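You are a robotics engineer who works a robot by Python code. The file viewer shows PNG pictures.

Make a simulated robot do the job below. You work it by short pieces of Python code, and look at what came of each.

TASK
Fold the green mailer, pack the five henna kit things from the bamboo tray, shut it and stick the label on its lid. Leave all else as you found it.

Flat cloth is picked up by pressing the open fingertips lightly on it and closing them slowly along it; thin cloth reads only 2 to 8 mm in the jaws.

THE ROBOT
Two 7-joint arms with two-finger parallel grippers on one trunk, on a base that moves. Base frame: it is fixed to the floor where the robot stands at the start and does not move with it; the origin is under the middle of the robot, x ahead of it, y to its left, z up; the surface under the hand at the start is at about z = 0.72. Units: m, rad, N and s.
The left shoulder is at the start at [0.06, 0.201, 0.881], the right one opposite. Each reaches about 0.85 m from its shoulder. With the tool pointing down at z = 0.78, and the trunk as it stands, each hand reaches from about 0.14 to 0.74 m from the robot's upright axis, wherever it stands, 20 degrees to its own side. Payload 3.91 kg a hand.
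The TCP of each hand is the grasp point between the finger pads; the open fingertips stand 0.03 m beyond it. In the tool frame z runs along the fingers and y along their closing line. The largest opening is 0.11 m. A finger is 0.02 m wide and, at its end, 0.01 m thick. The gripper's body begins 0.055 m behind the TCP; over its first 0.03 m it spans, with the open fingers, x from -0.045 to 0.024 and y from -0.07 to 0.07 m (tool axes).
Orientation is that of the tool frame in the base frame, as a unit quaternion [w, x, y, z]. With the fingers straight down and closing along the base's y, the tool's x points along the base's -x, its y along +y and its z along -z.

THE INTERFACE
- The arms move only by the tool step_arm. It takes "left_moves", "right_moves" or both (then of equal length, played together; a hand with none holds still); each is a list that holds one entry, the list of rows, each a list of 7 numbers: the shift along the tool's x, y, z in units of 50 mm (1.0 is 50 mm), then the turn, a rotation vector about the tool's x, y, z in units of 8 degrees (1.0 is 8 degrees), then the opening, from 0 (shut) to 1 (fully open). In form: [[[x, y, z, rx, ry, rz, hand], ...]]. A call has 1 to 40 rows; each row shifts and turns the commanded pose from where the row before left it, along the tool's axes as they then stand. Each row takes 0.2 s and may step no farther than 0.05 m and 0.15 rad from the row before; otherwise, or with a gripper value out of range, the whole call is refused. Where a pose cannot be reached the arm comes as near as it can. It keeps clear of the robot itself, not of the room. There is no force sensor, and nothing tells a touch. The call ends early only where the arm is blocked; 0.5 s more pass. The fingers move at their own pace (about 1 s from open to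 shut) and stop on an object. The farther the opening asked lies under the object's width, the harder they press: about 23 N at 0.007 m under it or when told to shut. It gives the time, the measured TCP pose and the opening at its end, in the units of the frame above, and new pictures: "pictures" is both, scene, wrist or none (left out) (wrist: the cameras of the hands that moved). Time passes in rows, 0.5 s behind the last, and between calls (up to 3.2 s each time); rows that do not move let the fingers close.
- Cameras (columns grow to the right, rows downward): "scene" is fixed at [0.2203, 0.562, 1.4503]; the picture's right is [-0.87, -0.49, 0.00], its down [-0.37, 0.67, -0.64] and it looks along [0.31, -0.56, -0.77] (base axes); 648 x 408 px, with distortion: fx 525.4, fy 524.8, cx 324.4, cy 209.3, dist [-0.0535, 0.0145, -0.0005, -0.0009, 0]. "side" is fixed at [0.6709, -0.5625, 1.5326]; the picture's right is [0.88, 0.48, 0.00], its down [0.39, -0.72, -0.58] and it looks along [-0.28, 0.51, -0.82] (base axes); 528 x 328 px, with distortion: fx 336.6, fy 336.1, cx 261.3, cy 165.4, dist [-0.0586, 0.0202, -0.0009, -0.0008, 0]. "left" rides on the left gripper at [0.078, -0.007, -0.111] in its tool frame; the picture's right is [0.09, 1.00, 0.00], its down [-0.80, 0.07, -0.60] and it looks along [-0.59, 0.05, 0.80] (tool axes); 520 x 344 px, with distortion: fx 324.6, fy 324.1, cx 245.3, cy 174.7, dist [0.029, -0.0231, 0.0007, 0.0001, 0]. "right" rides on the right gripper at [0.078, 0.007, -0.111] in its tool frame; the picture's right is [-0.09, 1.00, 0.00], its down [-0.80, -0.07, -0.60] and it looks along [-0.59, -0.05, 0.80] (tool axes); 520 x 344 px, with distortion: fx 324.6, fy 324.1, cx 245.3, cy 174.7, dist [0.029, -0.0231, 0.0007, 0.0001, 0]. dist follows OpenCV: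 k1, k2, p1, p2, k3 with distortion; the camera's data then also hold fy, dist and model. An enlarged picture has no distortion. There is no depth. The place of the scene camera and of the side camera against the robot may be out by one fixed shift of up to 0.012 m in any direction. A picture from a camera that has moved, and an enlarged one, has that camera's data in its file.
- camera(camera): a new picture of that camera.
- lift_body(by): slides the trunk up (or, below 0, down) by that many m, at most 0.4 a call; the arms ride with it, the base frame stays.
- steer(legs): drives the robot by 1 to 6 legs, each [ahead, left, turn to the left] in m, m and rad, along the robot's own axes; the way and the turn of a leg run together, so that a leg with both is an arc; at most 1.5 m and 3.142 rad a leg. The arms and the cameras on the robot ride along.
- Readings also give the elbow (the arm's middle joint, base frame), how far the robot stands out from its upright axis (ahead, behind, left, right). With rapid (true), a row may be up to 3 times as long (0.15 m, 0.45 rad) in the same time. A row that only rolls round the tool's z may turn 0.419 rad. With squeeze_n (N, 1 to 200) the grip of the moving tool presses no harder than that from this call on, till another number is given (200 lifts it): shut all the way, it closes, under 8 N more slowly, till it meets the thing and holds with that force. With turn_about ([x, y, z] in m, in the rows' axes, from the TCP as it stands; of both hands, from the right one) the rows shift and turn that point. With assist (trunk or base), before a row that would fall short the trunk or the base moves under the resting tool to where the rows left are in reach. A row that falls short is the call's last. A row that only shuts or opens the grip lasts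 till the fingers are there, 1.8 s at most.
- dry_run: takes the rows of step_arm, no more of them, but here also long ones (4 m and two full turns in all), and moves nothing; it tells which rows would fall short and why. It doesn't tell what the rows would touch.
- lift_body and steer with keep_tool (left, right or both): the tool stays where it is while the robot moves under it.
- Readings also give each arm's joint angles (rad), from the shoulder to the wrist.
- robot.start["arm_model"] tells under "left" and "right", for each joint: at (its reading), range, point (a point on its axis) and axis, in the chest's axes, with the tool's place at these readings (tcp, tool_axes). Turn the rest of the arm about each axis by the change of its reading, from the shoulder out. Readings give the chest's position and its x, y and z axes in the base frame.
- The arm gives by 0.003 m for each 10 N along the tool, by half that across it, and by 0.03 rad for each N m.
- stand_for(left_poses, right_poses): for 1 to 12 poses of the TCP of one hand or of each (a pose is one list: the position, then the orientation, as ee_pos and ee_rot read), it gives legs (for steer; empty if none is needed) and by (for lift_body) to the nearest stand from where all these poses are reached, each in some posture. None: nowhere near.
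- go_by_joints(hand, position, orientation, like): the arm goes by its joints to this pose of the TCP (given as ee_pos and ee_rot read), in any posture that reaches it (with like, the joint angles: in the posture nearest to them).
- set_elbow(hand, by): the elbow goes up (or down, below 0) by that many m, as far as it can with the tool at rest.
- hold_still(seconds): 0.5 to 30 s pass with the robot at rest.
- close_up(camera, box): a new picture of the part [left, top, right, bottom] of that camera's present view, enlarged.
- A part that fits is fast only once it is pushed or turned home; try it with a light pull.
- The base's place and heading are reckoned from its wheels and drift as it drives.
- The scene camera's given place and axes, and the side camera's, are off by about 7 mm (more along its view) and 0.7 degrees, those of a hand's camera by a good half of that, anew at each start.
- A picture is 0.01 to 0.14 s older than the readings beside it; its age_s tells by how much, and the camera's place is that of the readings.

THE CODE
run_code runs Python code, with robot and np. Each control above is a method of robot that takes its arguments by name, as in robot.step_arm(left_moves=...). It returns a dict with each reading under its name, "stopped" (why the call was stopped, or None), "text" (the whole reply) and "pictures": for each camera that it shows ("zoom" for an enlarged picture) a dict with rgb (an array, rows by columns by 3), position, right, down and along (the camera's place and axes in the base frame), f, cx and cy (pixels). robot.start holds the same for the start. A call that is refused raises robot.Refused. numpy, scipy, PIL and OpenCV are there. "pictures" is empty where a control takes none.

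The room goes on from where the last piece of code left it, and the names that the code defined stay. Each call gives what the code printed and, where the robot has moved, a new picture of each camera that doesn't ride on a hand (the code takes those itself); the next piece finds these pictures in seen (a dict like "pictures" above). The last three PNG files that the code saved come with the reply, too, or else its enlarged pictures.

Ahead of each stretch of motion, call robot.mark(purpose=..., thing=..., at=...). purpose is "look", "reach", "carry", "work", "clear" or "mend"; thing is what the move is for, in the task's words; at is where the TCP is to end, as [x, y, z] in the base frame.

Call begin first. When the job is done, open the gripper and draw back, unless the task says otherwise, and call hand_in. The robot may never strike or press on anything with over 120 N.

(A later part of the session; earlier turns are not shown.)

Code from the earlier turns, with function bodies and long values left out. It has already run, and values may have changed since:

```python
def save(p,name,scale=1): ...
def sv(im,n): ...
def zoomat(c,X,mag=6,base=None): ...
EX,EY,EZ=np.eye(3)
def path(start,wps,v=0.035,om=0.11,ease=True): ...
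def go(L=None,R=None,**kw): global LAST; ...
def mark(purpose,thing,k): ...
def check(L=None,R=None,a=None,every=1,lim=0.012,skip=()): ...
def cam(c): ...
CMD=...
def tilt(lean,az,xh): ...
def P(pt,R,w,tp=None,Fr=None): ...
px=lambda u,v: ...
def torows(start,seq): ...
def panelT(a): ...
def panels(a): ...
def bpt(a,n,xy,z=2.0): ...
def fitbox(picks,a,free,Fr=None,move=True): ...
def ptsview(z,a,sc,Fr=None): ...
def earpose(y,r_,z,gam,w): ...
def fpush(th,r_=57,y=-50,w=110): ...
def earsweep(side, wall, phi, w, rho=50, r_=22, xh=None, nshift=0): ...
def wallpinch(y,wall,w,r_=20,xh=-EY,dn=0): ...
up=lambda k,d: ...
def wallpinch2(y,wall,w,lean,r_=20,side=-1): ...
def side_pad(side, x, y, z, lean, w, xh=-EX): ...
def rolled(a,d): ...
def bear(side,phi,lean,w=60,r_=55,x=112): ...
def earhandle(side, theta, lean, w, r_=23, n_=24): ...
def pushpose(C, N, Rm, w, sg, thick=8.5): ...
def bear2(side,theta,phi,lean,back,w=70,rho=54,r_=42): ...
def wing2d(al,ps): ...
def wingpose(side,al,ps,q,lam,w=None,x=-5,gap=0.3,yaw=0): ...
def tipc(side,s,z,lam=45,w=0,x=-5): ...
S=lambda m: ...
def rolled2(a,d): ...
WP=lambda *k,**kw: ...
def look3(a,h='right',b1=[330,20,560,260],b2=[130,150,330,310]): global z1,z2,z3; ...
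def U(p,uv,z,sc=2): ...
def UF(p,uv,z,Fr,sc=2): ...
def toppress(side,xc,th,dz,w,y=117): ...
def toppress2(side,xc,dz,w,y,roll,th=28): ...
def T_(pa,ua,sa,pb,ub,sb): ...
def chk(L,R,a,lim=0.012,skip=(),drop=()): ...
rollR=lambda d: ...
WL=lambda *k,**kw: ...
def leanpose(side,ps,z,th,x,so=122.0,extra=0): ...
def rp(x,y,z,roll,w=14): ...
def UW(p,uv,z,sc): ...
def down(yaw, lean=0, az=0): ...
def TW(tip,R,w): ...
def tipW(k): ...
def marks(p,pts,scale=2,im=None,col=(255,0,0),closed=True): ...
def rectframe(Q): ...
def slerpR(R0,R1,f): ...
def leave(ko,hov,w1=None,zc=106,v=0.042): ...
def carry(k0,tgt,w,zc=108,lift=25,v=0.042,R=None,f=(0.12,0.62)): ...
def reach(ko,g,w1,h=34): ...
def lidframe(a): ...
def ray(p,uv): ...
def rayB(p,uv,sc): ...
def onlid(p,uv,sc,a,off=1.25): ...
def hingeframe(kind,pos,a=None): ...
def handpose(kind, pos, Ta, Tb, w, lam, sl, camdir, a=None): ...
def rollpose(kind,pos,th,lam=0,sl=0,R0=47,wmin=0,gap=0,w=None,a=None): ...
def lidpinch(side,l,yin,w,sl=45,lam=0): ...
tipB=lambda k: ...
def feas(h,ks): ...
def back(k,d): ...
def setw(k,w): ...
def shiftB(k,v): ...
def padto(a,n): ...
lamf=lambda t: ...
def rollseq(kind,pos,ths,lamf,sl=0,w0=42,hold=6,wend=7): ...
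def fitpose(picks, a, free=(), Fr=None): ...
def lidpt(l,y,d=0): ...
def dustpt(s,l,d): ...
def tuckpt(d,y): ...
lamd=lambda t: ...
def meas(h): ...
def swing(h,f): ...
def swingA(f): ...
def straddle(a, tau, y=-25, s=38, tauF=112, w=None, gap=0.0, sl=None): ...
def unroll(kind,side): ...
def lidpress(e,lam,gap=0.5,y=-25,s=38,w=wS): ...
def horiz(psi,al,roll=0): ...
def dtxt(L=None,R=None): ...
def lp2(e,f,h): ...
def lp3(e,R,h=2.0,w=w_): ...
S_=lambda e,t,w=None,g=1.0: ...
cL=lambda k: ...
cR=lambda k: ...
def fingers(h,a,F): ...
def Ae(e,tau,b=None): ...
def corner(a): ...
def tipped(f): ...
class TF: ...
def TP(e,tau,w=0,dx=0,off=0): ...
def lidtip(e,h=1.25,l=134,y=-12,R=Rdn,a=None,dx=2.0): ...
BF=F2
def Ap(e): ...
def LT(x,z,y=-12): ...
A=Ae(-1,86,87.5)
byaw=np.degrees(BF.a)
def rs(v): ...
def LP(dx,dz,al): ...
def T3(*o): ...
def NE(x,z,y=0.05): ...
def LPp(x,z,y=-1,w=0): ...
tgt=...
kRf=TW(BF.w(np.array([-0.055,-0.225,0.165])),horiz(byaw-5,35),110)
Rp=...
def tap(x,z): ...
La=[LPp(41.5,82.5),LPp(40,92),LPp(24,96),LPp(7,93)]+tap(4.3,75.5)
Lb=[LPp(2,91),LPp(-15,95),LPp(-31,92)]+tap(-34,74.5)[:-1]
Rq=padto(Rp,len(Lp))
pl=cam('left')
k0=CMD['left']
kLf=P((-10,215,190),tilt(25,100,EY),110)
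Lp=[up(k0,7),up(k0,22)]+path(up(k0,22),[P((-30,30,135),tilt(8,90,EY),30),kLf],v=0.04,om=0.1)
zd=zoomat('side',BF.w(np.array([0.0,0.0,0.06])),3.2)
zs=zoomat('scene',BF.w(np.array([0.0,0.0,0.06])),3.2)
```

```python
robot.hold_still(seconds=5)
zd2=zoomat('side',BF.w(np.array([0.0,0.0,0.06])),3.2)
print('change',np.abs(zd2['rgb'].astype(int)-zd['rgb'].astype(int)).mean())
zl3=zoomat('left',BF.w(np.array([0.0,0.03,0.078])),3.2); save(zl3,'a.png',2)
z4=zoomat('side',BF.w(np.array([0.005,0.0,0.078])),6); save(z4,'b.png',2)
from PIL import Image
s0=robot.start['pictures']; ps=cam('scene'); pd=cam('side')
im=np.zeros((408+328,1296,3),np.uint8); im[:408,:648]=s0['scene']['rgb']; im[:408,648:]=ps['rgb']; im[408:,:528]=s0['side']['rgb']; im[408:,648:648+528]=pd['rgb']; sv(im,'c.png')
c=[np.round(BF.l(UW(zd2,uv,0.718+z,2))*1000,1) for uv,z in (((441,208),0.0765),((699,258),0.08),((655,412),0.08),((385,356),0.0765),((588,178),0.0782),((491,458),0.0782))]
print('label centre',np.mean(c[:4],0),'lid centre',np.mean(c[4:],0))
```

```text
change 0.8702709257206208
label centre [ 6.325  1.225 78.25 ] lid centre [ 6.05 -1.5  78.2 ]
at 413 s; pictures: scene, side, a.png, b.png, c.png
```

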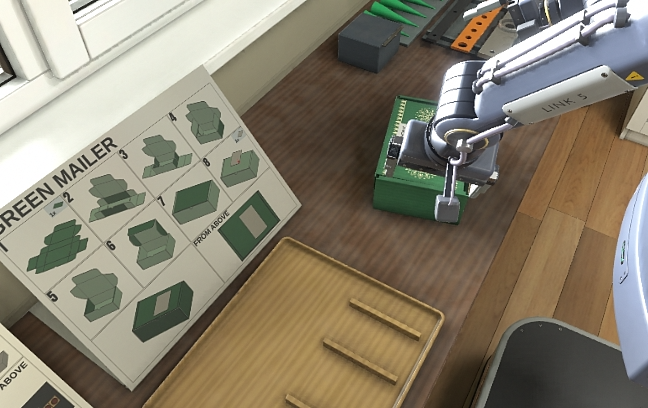

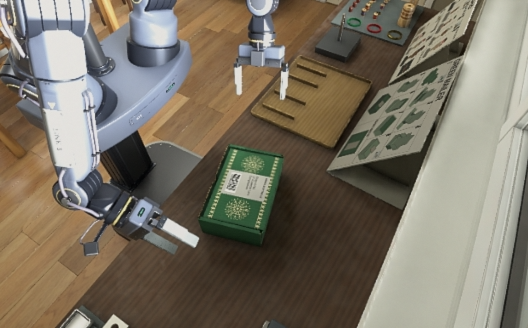

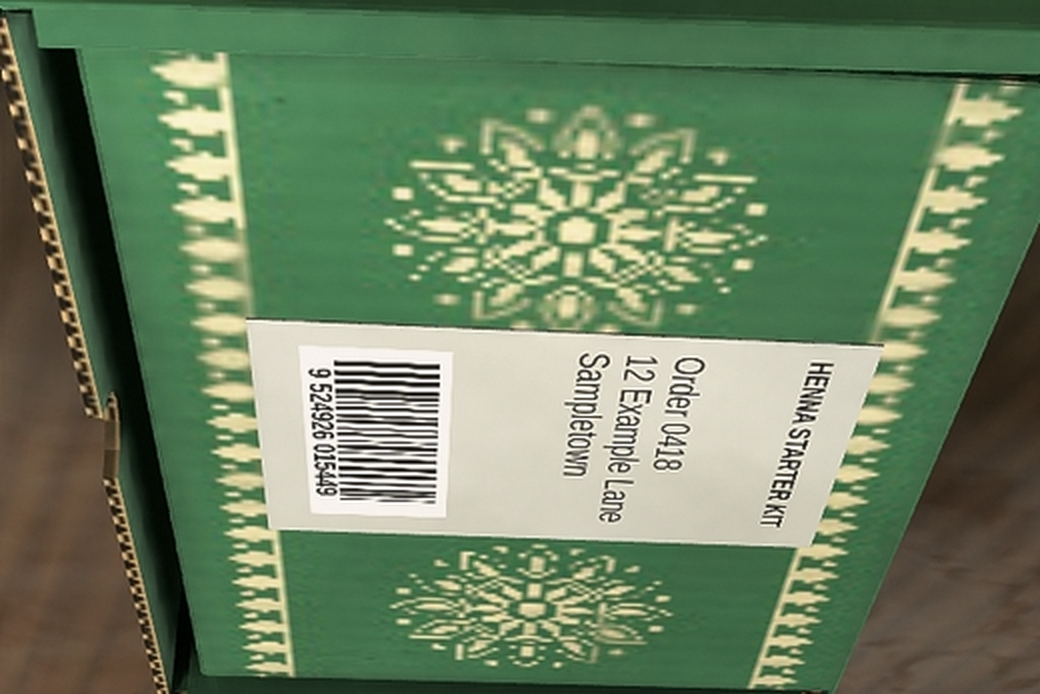

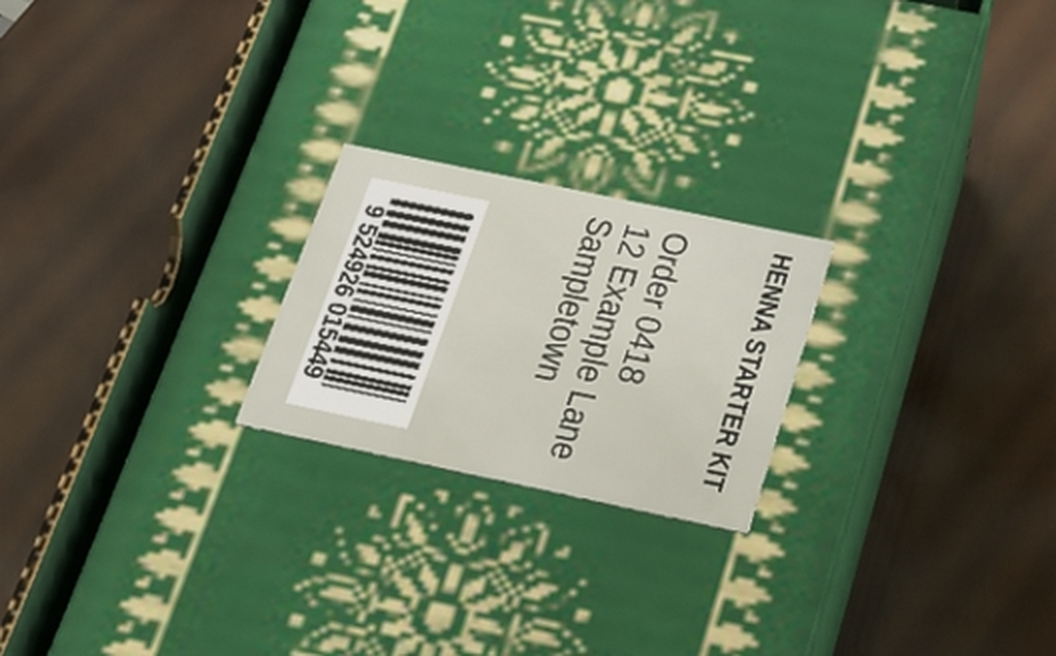

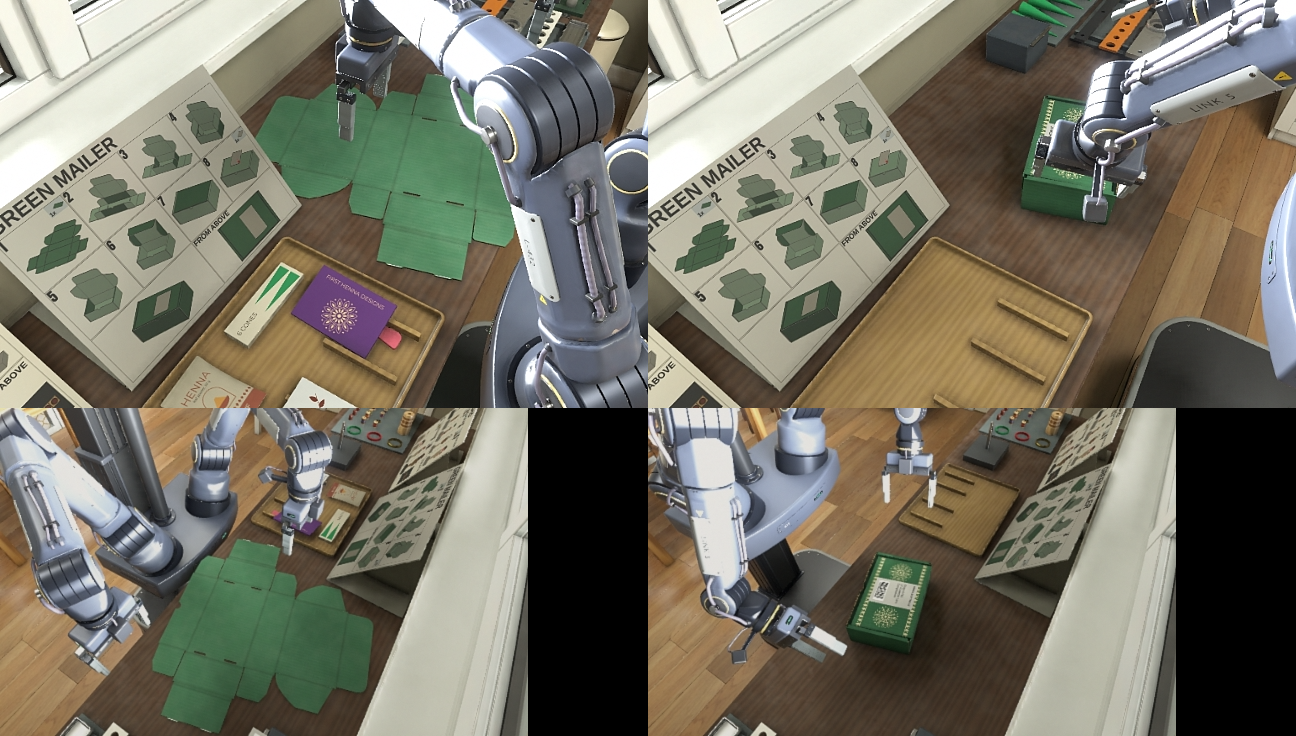

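Request:
hand_in()

```text
Handed in.
```

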